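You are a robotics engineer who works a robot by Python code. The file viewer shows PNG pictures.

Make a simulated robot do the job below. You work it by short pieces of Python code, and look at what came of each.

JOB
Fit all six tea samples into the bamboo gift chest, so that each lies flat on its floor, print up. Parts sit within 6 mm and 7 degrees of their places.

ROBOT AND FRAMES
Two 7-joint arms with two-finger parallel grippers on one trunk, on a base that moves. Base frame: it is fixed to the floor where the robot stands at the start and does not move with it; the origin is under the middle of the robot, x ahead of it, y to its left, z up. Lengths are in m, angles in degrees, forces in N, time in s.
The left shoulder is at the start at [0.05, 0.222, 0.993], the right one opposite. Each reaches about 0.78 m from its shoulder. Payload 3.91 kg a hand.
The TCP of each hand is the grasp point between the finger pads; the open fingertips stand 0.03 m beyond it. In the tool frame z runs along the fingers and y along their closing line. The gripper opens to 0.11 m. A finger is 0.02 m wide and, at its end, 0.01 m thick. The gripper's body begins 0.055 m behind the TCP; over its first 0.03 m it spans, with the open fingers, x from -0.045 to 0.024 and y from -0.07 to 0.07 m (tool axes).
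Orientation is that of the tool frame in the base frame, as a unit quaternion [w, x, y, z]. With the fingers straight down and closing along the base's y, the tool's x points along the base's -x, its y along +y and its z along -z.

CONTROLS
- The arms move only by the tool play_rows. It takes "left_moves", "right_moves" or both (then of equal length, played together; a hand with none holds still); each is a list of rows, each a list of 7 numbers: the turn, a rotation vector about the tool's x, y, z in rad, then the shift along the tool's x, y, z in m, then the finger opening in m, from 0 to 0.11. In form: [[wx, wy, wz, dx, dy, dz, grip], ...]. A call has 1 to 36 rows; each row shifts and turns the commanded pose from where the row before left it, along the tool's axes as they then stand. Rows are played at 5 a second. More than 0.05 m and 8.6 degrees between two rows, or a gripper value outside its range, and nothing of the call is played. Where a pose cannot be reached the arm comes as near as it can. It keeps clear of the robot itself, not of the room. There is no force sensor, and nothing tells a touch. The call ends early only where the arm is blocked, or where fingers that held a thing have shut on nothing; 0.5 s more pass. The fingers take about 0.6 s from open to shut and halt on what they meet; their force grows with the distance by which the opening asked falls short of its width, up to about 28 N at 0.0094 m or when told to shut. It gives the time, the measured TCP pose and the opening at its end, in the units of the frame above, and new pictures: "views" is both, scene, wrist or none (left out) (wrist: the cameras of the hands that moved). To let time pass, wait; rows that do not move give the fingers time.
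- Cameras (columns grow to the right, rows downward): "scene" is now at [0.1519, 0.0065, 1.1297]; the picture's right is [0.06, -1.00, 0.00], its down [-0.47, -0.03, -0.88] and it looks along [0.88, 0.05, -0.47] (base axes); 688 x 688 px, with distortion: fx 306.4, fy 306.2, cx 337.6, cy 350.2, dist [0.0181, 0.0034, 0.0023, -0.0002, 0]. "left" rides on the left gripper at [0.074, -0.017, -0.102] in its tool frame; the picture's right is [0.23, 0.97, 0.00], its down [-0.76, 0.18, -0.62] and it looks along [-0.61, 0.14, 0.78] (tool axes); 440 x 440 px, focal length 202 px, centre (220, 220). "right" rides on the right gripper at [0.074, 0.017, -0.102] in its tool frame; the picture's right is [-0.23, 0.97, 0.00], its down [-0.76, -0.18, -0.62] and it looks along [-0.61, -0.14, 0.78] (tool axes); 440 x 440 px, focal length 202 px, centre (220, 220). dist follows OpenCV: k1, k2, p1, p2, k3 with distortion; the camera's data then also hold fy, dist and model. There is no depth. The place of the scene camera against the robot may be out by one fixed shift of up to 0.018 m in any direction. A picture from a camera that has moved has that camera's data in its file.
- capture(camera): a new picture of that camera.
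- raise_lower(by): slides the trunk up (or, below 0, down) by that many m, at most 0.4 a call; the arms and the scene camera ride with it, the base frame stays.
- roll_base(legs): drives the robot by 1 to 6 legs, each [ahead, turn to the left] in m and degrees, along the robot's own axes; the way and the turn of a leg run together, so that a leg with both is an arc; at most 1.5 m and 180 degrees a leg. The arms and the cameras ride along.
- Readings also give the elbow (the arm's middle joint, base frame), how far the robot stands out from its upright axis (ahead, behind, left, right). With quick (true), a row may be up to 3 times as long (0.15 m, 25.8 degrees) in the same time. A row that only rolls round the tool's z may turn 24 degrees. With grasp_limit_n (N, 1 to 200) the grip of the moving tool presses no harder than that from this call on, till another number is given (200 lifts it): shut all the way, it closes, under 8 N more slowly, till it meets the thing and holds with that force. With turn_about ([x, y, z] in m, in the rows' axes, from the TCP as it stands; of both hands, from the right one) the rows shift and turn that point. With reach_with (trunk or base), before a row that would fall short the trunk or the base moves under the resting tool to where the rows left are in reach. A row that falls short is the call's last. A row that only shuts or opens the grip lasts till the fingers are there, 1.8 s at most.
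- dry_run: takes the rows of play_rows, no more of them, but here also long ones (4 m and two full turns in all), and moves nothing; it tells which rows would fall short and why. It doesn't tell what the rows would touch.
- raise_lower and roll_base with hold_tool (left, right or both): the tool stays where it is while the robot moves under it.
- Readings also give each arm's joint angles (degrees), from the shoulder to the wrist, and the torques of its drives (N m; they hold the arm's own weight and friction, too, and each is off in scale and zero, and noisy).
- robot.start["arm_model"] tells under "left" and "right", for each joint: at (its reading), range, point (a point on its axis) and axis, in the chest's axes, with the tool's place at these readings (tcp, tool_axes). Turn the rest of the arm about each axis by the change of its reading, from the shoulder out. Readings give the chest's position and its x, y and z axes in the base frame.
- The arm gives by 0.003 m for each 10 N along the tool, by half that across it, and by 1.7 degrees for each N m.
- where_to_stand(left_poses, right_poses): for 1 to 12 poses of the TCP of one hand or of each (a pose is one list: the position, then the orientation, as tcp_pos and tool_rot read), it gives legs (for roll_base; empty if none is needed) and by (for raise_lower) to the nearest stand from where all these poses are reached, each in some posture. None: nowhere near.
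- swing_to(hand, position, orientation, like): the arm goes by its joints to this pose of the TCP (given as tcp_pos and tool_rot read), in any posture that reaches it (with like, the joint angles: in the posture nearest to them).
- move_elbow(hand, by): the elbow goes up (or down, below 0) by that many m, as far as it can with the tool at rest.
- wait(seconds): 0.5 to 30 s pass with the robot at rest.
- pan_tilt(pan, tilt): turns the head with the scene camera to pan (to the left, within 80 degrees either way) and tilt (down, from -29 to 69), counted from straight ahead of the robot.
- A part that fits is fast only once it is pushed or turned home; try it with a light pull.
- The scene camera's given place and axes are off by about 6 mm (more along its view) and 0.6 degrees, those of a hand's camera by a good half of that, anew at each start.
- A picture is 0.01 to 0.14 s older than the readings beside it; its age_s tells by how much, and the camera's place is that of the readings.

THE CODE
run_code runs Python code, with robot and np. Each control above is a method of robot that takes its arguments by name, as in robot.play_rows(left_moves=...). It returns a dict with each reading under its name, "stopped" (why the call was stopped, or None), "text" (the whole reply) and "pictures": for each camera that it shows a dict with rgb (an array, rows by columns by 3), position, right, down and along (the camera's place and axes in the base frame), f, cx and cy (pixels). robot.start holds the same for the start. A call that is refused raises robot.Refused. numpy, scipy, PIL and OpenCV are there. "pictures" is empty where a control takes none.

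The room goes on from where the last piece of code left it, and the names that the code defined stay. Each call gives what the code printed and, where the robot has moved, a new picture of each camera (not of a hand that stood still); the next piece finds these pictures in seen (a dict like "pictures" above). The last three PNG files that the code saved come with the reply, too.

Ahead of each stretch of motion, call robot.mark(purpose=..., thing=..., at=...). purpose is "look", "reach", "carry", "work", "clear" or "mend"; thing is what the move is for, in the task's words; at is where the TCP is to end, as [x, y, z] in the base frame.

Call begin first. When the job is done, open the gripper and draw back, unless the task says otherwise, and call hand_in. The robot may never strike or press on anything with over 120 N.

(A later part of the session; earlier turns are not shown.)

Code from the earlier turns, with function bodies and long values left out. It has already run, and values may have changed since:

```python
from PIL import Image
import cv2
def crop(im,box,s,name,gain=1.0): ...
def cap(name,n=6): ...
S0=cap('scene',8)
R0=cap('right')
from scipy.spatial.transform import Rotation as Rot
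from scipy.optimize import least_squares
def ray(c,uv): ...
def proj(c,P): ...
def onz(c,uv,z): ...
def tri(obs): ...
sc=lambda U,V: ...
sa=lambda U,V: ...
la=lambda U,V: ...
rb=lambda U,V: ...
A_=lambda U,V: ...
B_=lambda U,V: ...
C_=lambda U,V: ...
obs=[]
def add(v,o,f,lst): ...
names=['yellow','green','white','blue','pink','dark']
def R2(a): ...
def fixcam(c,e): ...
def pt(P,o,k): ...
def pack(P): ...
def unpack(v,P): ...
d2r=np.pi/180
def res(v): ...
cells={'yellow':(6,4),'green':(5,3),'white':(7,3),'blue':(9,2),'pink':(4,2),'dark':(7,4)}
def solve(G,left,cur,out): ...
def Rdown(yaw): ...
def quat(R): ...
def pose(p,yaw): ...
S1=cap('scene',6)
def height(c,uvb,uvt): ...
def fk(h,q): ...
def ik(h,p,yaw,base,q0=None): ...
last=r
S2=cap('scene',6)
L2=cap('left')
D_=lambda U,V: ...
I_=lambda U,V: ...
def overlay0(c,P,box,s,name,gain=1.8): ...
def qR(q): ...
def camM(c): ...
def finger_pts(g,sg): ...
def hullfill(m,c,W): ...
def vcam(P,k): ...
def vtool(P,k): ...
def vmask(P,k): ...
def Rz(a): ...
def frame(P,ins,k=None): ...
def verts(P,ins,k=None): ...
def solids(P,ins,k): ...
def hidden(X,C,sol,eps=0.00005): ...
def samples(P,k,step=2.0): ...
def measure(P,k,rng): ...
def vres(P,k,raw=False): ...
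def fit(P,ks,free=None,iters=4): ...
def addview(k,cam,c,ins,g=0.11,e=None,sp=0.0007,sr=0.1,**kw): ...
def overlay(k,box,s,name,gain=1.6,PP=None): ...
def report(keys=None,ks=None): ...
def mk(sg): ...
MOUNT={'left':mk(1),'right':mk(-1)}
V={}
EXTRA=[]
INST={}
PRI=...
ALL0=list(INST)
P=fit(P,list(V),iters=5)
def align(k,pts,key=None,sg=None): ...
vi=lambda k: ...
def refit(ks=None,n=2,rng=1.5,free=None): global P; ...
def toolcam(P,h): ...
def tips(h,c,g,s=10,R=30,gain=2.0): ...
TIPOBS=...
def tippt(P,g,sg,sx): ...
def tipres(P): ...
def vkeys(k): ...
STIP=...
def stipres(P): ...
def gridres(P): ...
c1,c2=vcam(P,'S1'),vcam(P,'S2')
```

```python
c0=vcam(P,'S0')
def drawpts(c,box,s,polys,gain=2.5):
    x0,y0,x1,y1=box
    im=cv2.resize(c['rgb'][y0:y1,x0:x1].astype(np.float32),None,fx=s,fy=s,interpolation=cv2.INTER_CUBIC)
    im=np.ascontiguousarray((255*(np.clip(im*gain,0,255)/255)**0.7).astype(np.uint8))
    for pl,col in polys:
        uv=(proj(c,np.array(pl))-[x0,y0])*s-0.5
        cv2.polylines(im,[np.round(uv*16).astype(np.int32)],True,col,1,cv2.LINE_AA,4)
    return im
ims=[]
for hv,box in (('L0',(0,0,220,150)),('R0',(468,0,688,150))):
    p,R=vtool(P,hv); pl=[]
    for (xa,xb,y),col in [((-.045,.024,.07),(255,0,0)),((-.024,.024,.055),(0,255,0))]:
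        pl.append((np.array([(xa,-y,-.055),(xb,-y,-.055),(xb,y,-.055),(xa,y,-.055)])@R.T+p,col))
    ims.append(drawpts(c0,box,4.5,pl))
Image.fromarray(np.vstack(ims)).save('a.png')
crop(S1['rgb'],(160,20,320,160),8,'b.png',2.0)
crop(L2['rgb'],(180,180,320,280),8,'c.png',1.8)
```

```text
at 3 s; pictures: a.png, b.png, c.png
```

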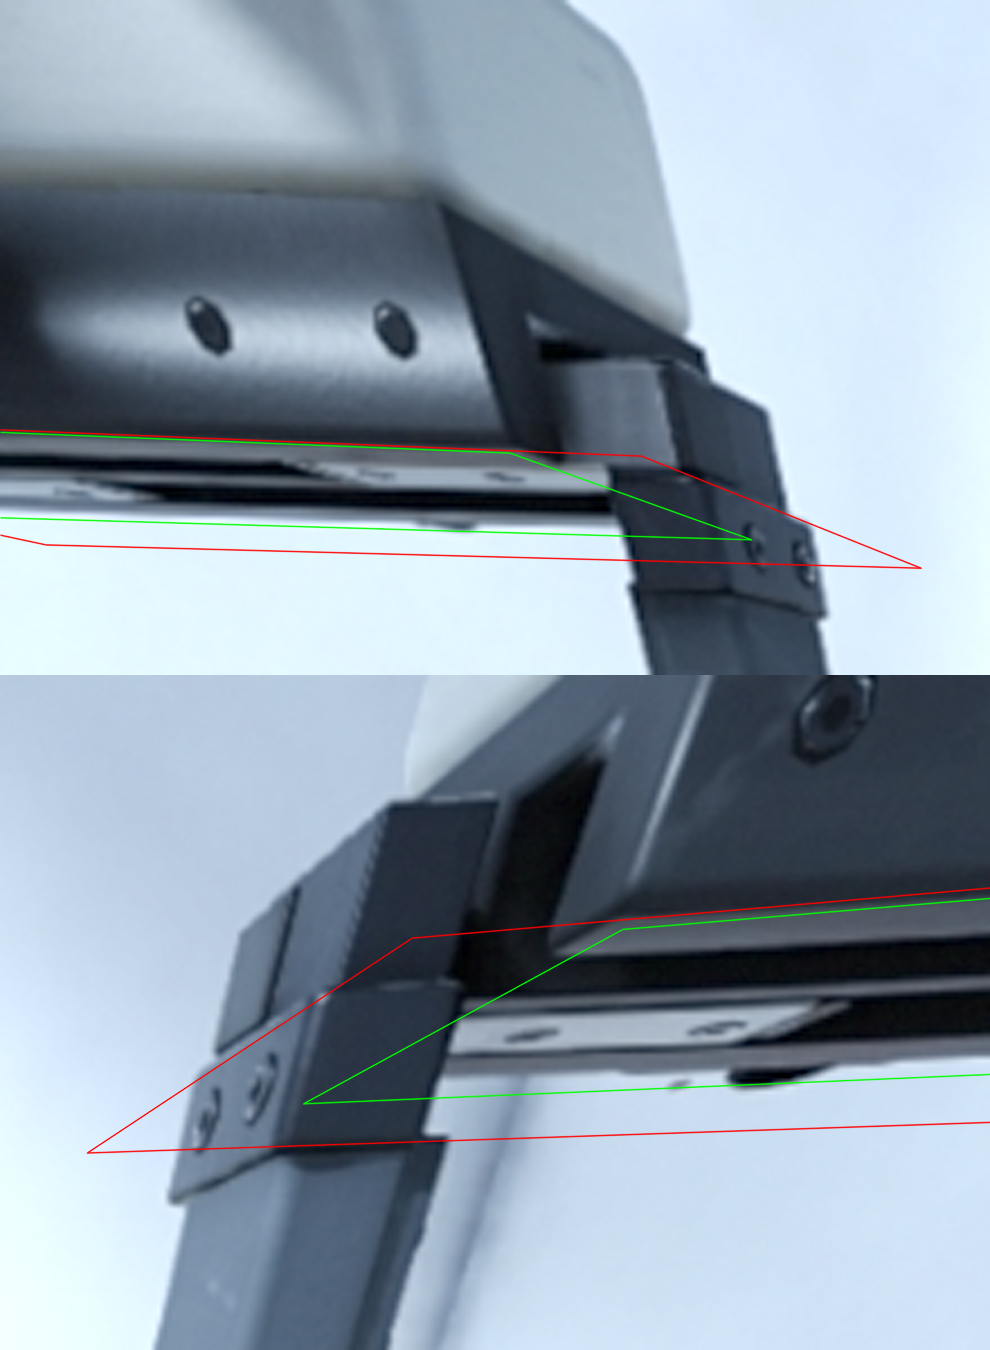

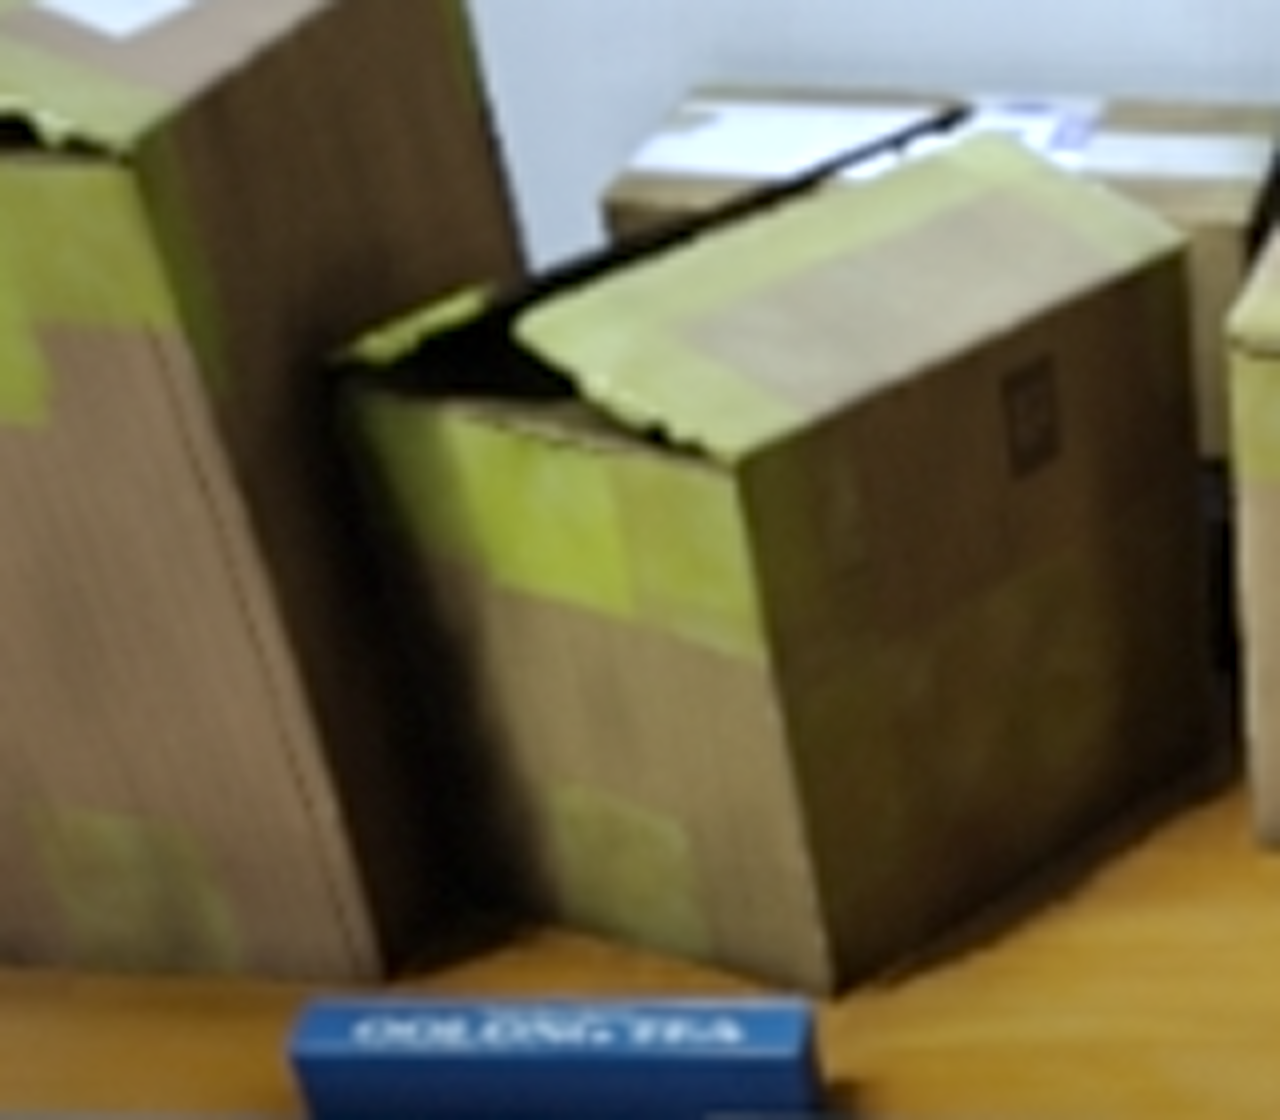

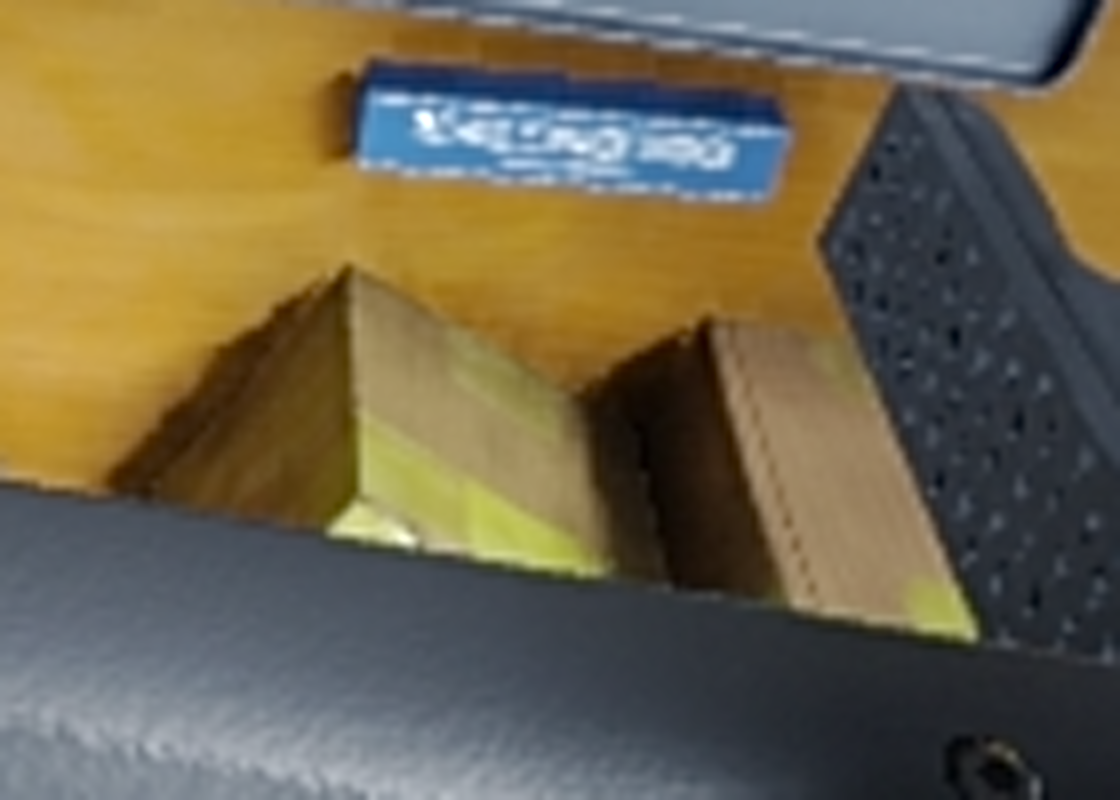

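```python
print('box2 top',tri([(c1,(252.3,78.1)),(c2,(200.8,140.8)),(vcam(P,'L2'),(224.8,242.1))]))
print('box2 bot',tri([(c1,(264.3,144.6)),(c2,(225,214)),(vcam(P,'L2'),(223.6,213.2))]))
src2=r'''
def yawof(R): x=R.as_matrix()[:,0]; return np.arctan2(-x[1],-x[0])
def cur(h): return np.array(last[h+'_tcp_pos'],float),qR(last[h+'_tool_rot'])
def plan(p0,R0,g0,wps,vmax=0.042,wmax=8.0,acc=0.3,rnd=0.04,dec=None):
    # wps: (pos, yaw deg, grip); corners are rounded, speed eases in and out
    y0=yawof(R0); y0+=2*np.pi*np.round((wps[0][1]*d2r-y0)/(2*np.pi))
    W=np.array([np.r_[p0,y0,g0]]+[np.r_[p,y*d2r,g] for p,y,g in wps]); pts=[W[0]]
    for i in range(1,len(W)-1):
        a,b=W[i-1]-W[i],W[i+1]-W[i]; fa=min(.5,rnd/(np.linalg.norm(a[:3])+1e-9)); fb=min(.5,rnd/(np.linalg.norm(b[:3])+1e-9))
        for t in np.linspace(0,1,20): pts.append(W[i]+(1-t)**2*a*fa+t*t*b*fb)
    pts=np.array(pts+[W[-1]]); d=np.diff(pts,axis=0)
    s=np.r_[0,np.cumsum(np.maximum(np.linalg.norm(d[:,:3],axis=1)/vmax,np.abs(d[:,3])/(wmax*d2r))+1e-9)]
    dec=dec or acc
    for n in range(1,80):
        v=np.minimum(1,np.minimum(acc*(np.arange(n)+1),dec*(n-np.arange(n))))
        if v.sum()>=s[-1]: break
    ss=np.cumsum(v)/v.sum()*s[-1]; Q=np.stack([np.interp(ss,s,pts[:,j]) for j in range(5)],1)
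    tilt=(Rdown(y0).inv()*R0).as_rotvec(); rows=[]; p,R=np.array(p0),R0
    for q,f in zip(Q,ss/s[-1]):
        Rn=Rdown(q[3])*Rot.from_rotvec(tilt*(1-f))
        rows.append([*map(float,(R.inv()*Rn).as_rotvec()),*map(float,R.inv().apply(q[:3]-p)),float(np.clip(q[4],0,0.11))]); p,R=q[:3],Rn
    return rows,(p,R)
LOG=[]
def play(h,rows,end=None,**kw):
    global last
    last=robot.play_rows(**{h+'_moves':rows},**kw); p,R=cur(h)
    print('rows',len(rows),'t',last['t'],'stopped',last['stopped'],'tcp',p,'yaw',round(yawof(R)/d2r,2),'grip',last[h+'_grip_width'],'q',last[h+'_joint angles'],'chest',last['chest position'])
    print('  torques',last[h+'_joint torques'],'elbow',last[h+'_elbow'])
    if end is not None:
        CMD[h]=end; e=(p-end[0])*1000; a=(R*end[1].inv()).as_rotvec()/d2r; LOG.append((h,e,a)); print('  reading-cmd mm',np.round(e,1),'deg',np.round(a,2))
    if last['stopped']: print(last['text'])
    GR[h]=rows[-1][6]
def tools(): return [(cur(h)[0],cur(h)[1].as_matrix(),last[h+'_grip_width']) for h in('left','right')]
'''
exec(src2)
CMD={h:cur(h) for h in('left','right')}; GR={'left':.11,'right':.11}
top=P['z'][0]+P['z'][2]; d=P['dark0']; yd=d[2]/d2r
tgt=np.r_[d[:2],top+0.03+0.035]
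rows,end=plan(*CMD['right'],.11,[(tgt+[-0.01,0,0.06],yd+6,0.082),(tgt,yd,0.08)])
print(len(rows),tgt,yd); print(robot.dry_run(right_moves=rows)['text'])
```

```text
box2 top (array([0.8819, 0.2508, 0.8696]), [array([-0.2,  0. ]), array([-0.3,  0.2]), array([-0.3,  0.1])])
box2 bot (array([0.8839, 0.2508, 0.7539]), [array([-0.1, -0.1]), array([0.1, 0.1]), array([0., 0.])])
19 [ 0.8463 -0.0397  0.8379] -122.00458192755741
every row is in reach
at 3 s; pictures: scene
```

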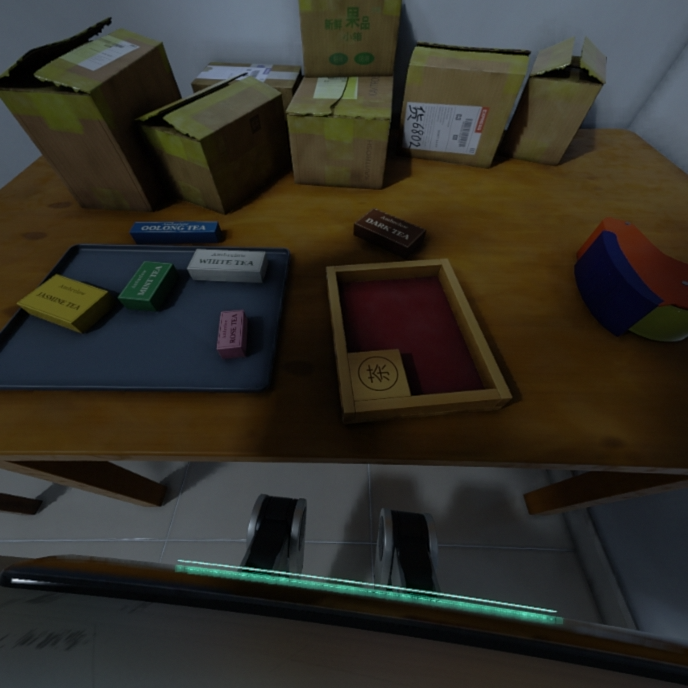

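```python
robot.mark(purpose="reach",thing="dark tea sample",at=[float(d[0]),float(d[1]),float(top+0.021)])
play('right',rows,end)
R3=cap('right'); S3=cap('scene')
addview('R3','right',R3,ALL0,g=last['right_grip_width'],sep=3.2); T3=tools()
overlay('R3',(0,0,440,300),3,'a.png'); crop(S3['rgb'],(320,130,470,280),7,'b.png',2.2)
Image.fromarray(tips('right',R3,last['right_grip_width'])).save('c.png')
print(S3['position'],S2['position'])
```

```text
rows 19 t 7.8 stopped None tcp [ 0.8467 -0.0373  0.835 ] yaw -121.69 grip 0.0811 q [105.8, -0.3, -120.5, 47.1, -57.4, 80.2, -18.6] chest [0.2772, -0.0009, 0.9934]
  torques [11.75, 1.92, 3.83, -1.97, 0.04, -0.08, -0.01] elbow [0.6145, -0.2055, 1.0647]
  reading-cmd mm [ 0.4  2.4 -2.9] deg [-0.26 -0.01  0.31]
right -1 origin 135 176 [[148.8, 212.8], [160.5, 187.6], [171.0, 209.8], [162.3, 236.6], [147.5, 190.4]]
right 1 origin 246 153 [[287.9, 185.2], [275.9, 162.7], [277.6, 188.8], [288.7, 214.1], [291.6, 159.3]]
[0.402  0.0057 1.0814] [0.4014 0.0057 1.0813]
at 8 s; pictures: scene, right, a.png, b.png, c.png
```

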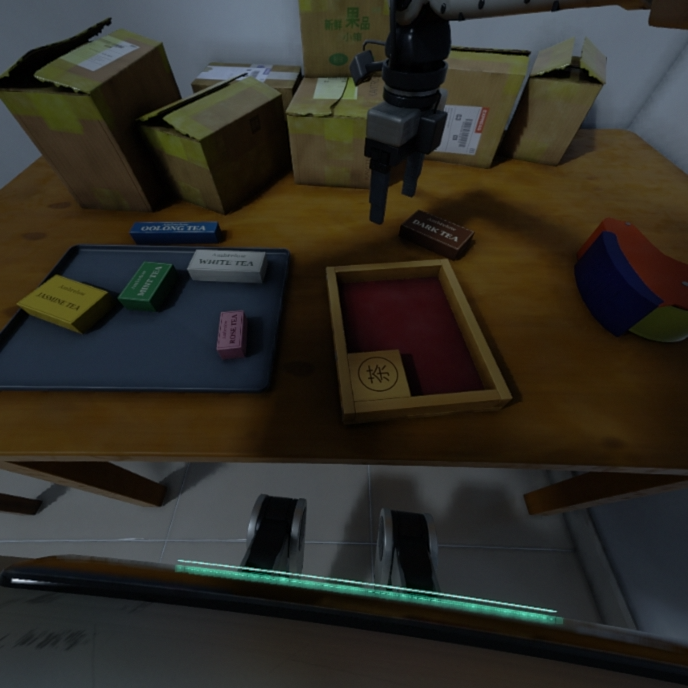

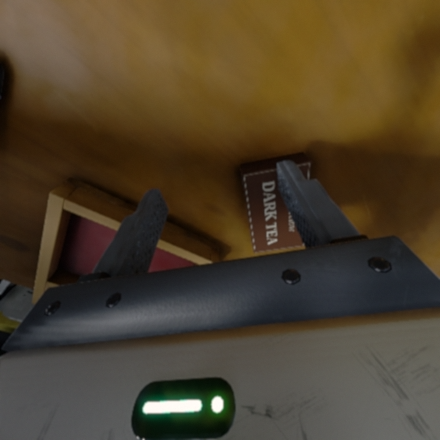

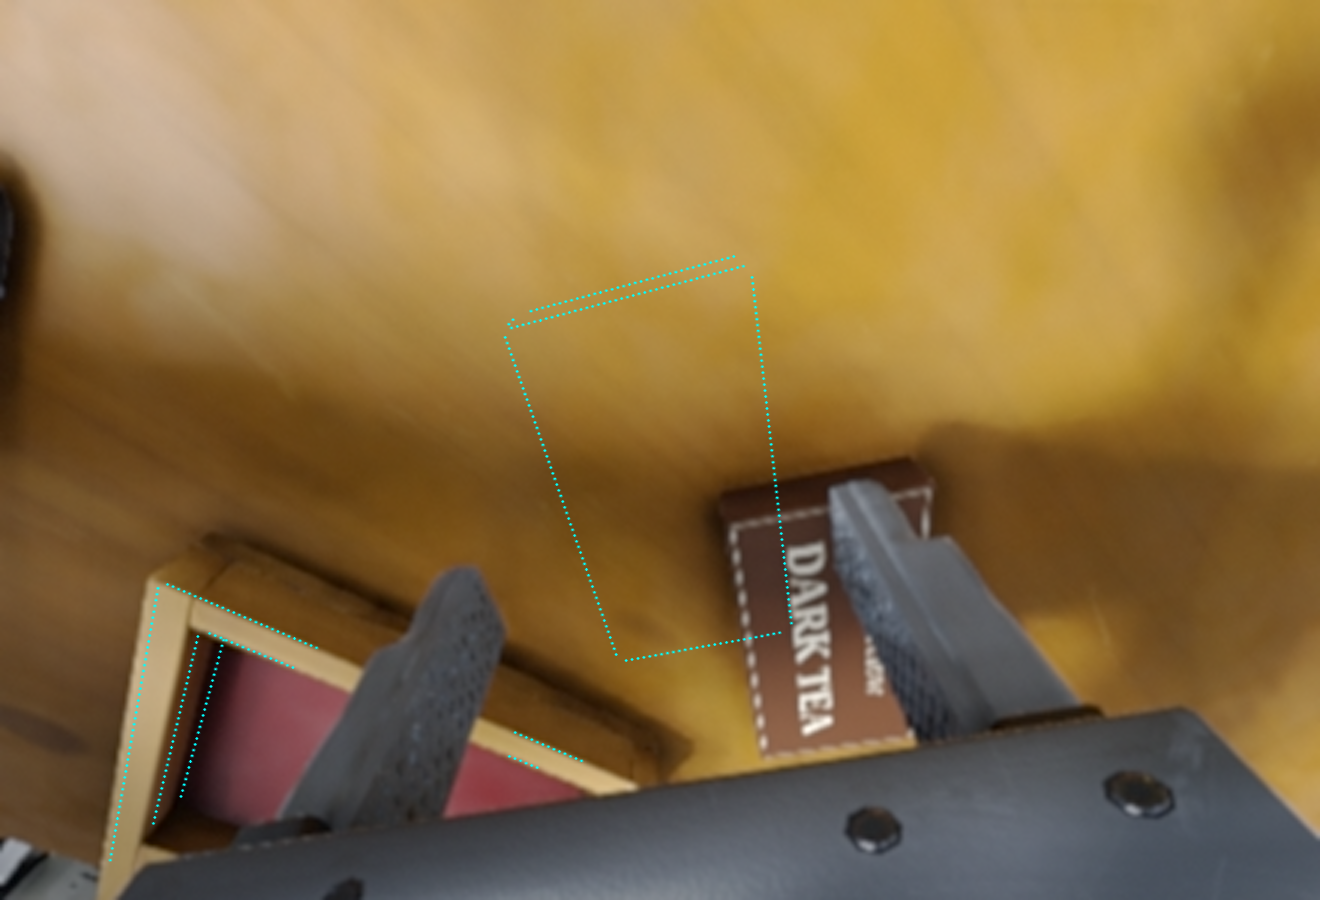

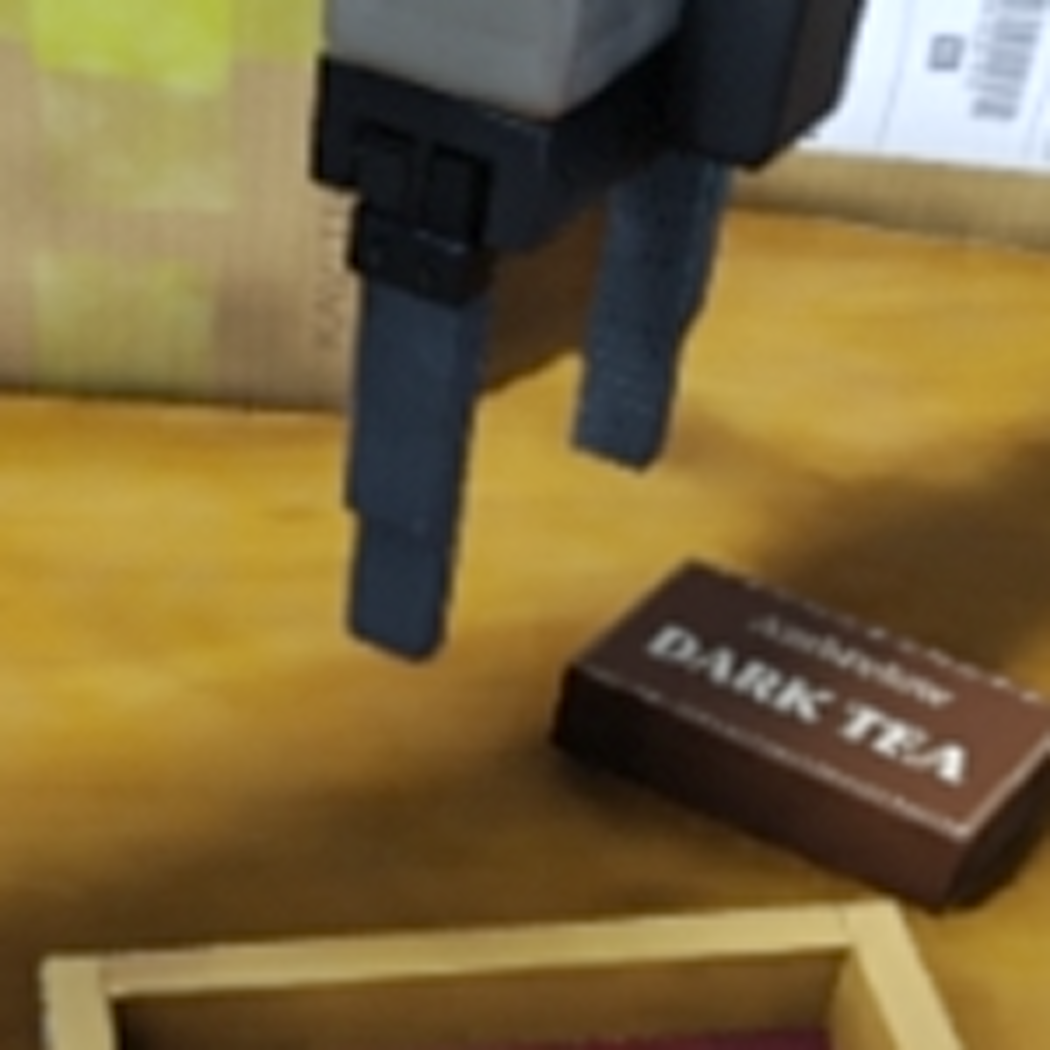

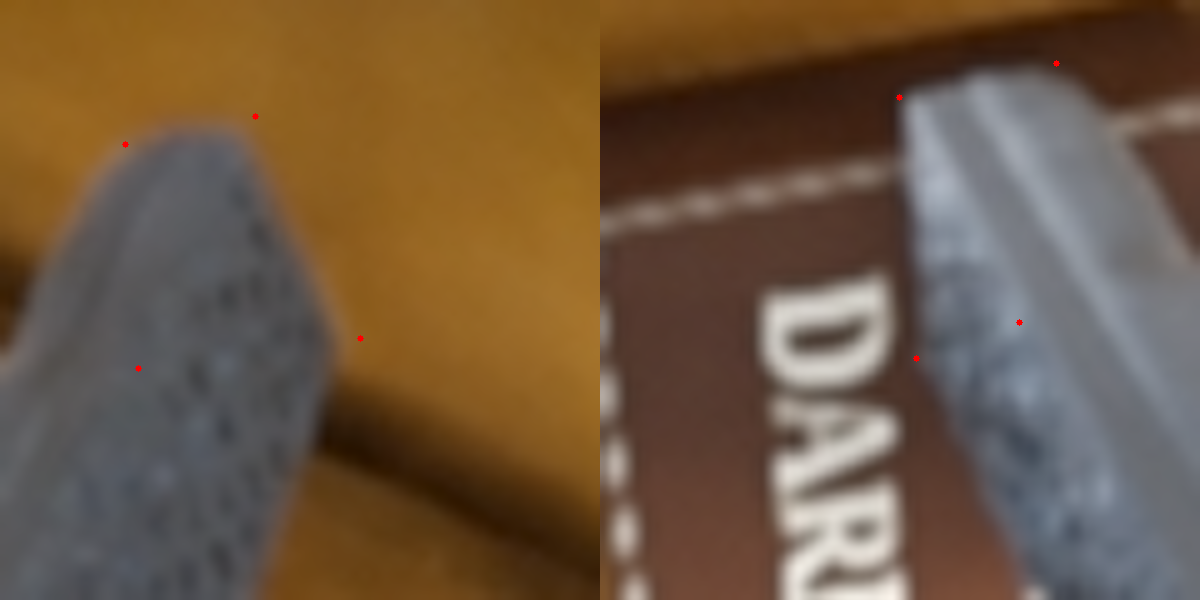

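```python
def newinst(name,o,sup,val): INST[name]=(o,sup); P[name]=np.array(val,float)
E_=lambda U,V_:np.array([320+U/7,130+V_/7])
a=onz(c2,E_(565,665),top); b=onz(c2,E_(960,848),top); c_=onz(c2,E_(690,558),top); ctr=(b+c_)/2
newinst('dark1','dark','table',[ctr[0],ctr[1],np.arctan2(*(b-a)[1::-1])]); print(P['dark1'])
NOW=[i if i!='dark0' else 'dark1' for i in ALL0]
V['R3']['ins']=list(NOW); addview('S3','scene',S3,NOW,tools=T3)
align('S3',[('dark1',4,E_(565,665)),('dark1',5,E_(960,848)),('dark1',7,E_(690,558))],key='dark1',sg=[.05,.05,.5])
align('R3',[('dark1',4,np.array([723,518])/3),('dark1',7,np.array([937,479])/3),('dark1',5,np.array([757,758])/3),('dark1',0,np.array([721,494])/3),('chest0',2,np.array([148,577])/3),('chest0',6,np.array([190,628])/3)])
g=last['right_grip_width']
TIPOBS+=[('right',g,-1,1,(158.8,188.6)),('right',g,-1,-1,(169.0,210.0)),('right',g,1,1,(276.2,162.6)),('right',g,1,-1,(277.9,188.3))]
STIP+=[('S3','R3',1,1,E_(571,445)),('S3','R3',1,-1,E_(643,472))]
EXTRA[1]=(stipres,{'tip','scene','e_S0','e_L0','e_R0','e_S3','e_R3'})
refit(n=3); report([k for k in P if not k.startswith('e_')]+['e_S0','e_R3','e_S3']); print(tipres(P)*.4, stipres(P))
overlay('R3',(20,130,330,300),4.4,'a.png'); overlay('S3',(0,180,540,440),2.6,'b.png')
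```

```text
[ 0.8487 -0.1154 -2.1821]
align S3 [  849.9  -116.  -2170.7] [-0.7  0.1  0.3  0.   0.4 -0.2]
align R3 [ 2.4  2.7  0.9  7.  -0.1  6. ] [ 0.6  0.1 -0.1  0.6  0.   0.4 -0.6 -1.4  0.2  0.4 -0.1 -0.3]
scene [  1.8  12.1   3.4   5.8  -6.7 -15.7] +- [0.8 1.1 1.3 1.4 1.5 1.5]
left [ 1.3  3.6 -2.7  3.8 -1.3 -0.1] +- [0.4 0.9 1.2 2.1 1.9 1.6]
right [ 0.9 -0.1  6.9 -1.3 -1.3  0.6] +- [0.3 0.9 1.2 2.1 1.7 1.4]
z [752.7   3.9  20.5] +- [1.5 0.4 0.3]
cdim [194.8 150.4  12.2  30.7   9.9  59.3  59.7] +- [0.4 0.3 0.1 0.5 0.6 0.2 0.2]
chest0 [638.5 -55.7 198.8] +- [0.6 0.5 1.6]
d_yellow [88.4 58.7] +- [0.3 0.2]
yellow0 [  641.4   382.1 -1851.1] +- [0.8 0.9 4.6]
d_green [73.5 43.6] +- [0.3 0.2]
green0 [683.5 292.3 -23.7] +- [0.8 0.8 7.6]
d_white [103.3  43.9] +- [0.3 0.2]
white0 [  734.9   196.  -1523.6] +- [0.7 0.7 4.9]
d_blue [132.9  29.1] +- [0.5 0.2]
blue0 [  809.4   306.  -1448.5] +- [1.  0.9 5.3]
d_pink [58.7 28.9] +- [0.2 0.2]
pink0 [612.2 154.3 217.4] +- [0.7 0.6 8.3]
d_dark [103.1  58.5] +- [0.4 0.2]
dark0 [  844.9   -38.5 -2131.9] +- [ 1.   0.8 13.3]
tip [29.   9.6  0.   1.2] +- [1.3 0.1 0.4 0.4]
grid [14.8  0.7] +- [0.1 0.3]
dark1 [  849.4  -115.6 -2151.1] +- [ 0.9  0.8 12.9]
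e_S0 [-0.9  3.8 -5.1  0.1  1.1 -0.3] +- [0.9 0.9 1.  1.5 1.6 1.3]
e_R3 [ 0.9  0.6  0.  -0.7  1.   0.1] +- [0.6 0.6 0.6 1.7 1.5 1.5]
e_S3 [ 0.2 -0.   0.1 -0.1 -0.5 -0.2] +- [0.5 0.5 0.5 1.1 1.1 1. ]
S0 136 med 0.1; S1 150 med 0.11; S2 250 med 0.09; L0 24 med 0.07; L2 137 med 0.07; R0 19 med 0.2; R2 117 med 0.21; R3 40 med 0.12; S3 252 med 0.09; 
[-0.1453  0.2617  0.0381 -0.2075  0.1534  0.1892 -0.2363 -0.1226 -0.5312 -0.3827 -0.0792  0.0892 -0.4742 -0.2642 -0.6923 -0.3608  0.107  -0.0179  0.2951
  0.1402  0.6876  0.5755  0.5555  0.2944] [ 0.0707 -0.0076  0.2141  0.106  -0.8057  0.0282  0.0913  0.1301 -1.0592  0.1373 -0.3351  0.3283]
at 8 s; pictures: a.png, b.png
```

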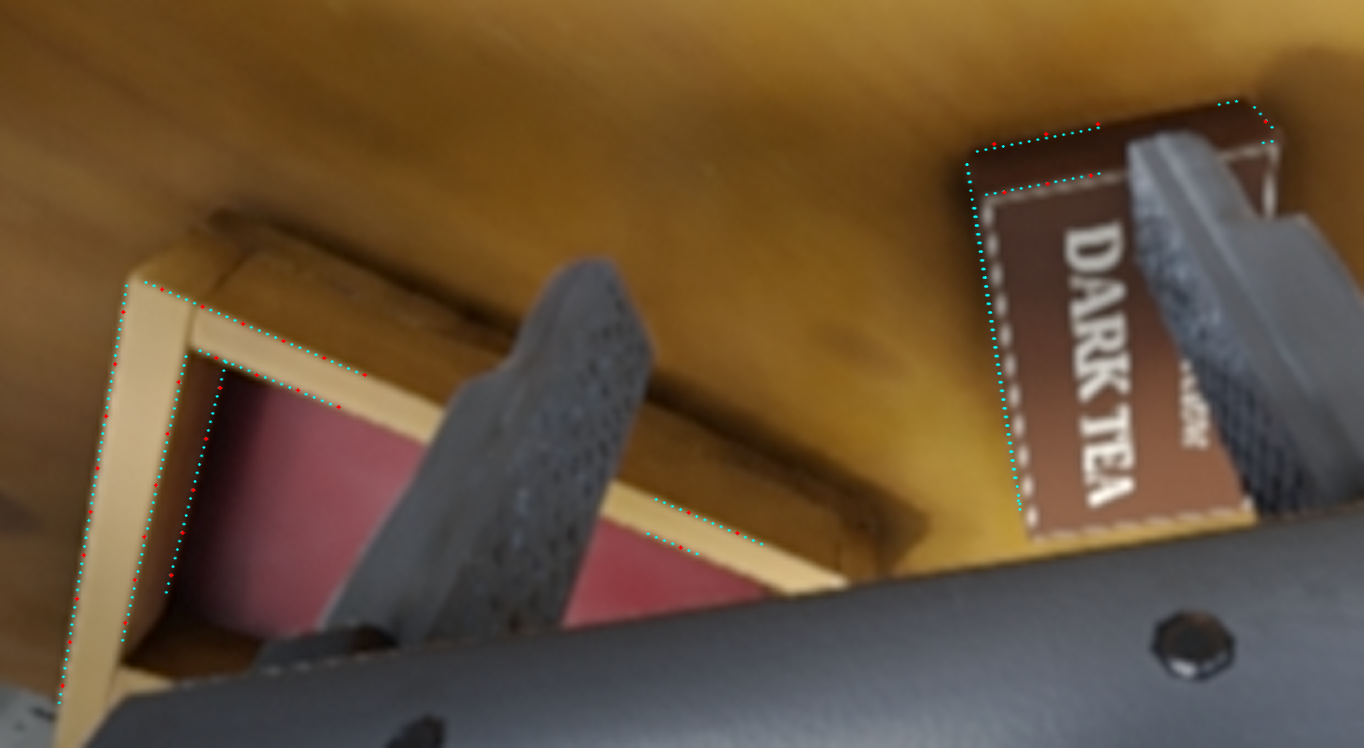

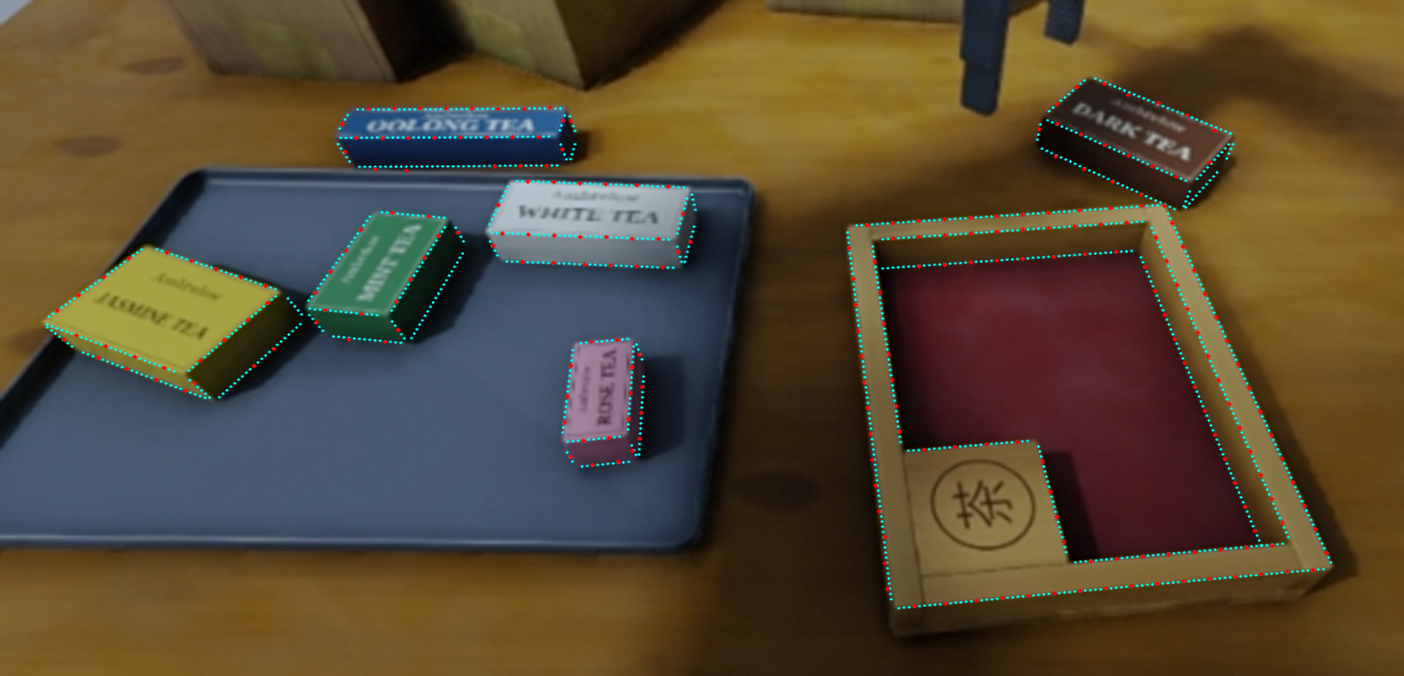

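```python
TIPOBS[8:]=[(h,0.08,a,b,uv) for h,g,a,b,uv in TIPOBS[8:]]; V['R3']['g']=0.08
refit(n=1); report(['right','left','z','tip','dark1','e_R3'],[]); print(tipres(P)*.4)
def est(k): p,R=vtool(P,k); return p,Rot.from_matrix(R)
p0,R0_=est('R3'); print(p0,yawof(R0_)/d2r,cur('right')[0])
top=P['z'][0]+P['z'][2]; d=P['dark1']; yd=d[2]/d2r
tgt=np.r_[d[:2],top-0.009+P['tip'][0]]
rows,end=plan(p0,R0_,.08,[(np.r_[d[:2],p0[2]],yd,0.08),(tgt,yd,0.08)],vmax=0.025,rnd=0.02,dec=0.2)
robot.mark(purpose="reach",thing="dark tea sample",at=tgt.tolist())
play('right',rows,end)
NV=[3]
def look(h,ins,g=None,sins=None):
    NV[0]+=1; k=h[0].upper()+str(NV[0]); ks='S'+str(NV[0])
    addview(k,h,cap(h),ins,g=g or GR[h],sep=3.2 if h=='right' else 2.6)
    addview(ks,'scene',cap('scene'),sins or [i for i in ins if INST[i][1]!='hand'],tools=tools(),w=0.5)
    return k,ks
k,ks=look('right',NOW)
overlay(k,(100,50,350,290),5,'a.png'); overlay(ks,(380,170,500,290),9,'b.png',2.5)
```

```text
right [ 0.8 -0.2  6.7 -1.2 -0.9  0.6] +- [0.3 0.9 1.2 2.1 1.7 1.4]
left [ 1.3  3.6 -3.4  3.9 -0.8 -0. ] +- [0.4 0.9 1.2 2.1 1.9 1.6]
z [752.7   3.9  20.5] +- [1.5 0.4 0.3]
tip [29.2  9.7  0.   1.9] +- [1.3 0.1 0.4 0.4]
dark1 [  849.3  -115.5 -2151.2] +- [ 0.9  0.8 12.9]
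e_R3 [ 0.9  0.7 -0.1 -0.8  0.9  0. ] +- [0.6 0.6 0.6 1.7 1.5 1.5]

[-0.199   0.2762 -0.0191 -0.2304  0.1995  0.2234 -0.1774 -0.1291 -0.816  -0.3436 -0.3352  0.1498 -0.123  -0.3467 -0.3794 -0.404   0.5008 -0.123   0.6691
  0.0775  0.2276  0.6654  0.1262  0.3965]
[ 0.8442 -0.0379  0.8372] -121.63402552982599 [ 0.8467 -0.0373  0.835 ]
rows 8 t 9.8 stopped None tcp [ 0.8511 -0.1174  0.7937] yaw -123.54 grip 0.0811 q [104.6, 11.1, -124.4, 56.0, -59.2, 73.4, -20.9] chest [0.2781, 0.0, 0.9927]
  torques [11.45, -0.42, 4.59, -2.18, 0.01, -0.13, 0.02] elbow [0.6155, -0.2663, 1.0572]
  reading-cmd mm [ 1.8 -1.9  0.3] deg [ 0.26  0.01 -0.28]
at 10 s; pictures: scene, right, a.png, b.png
```

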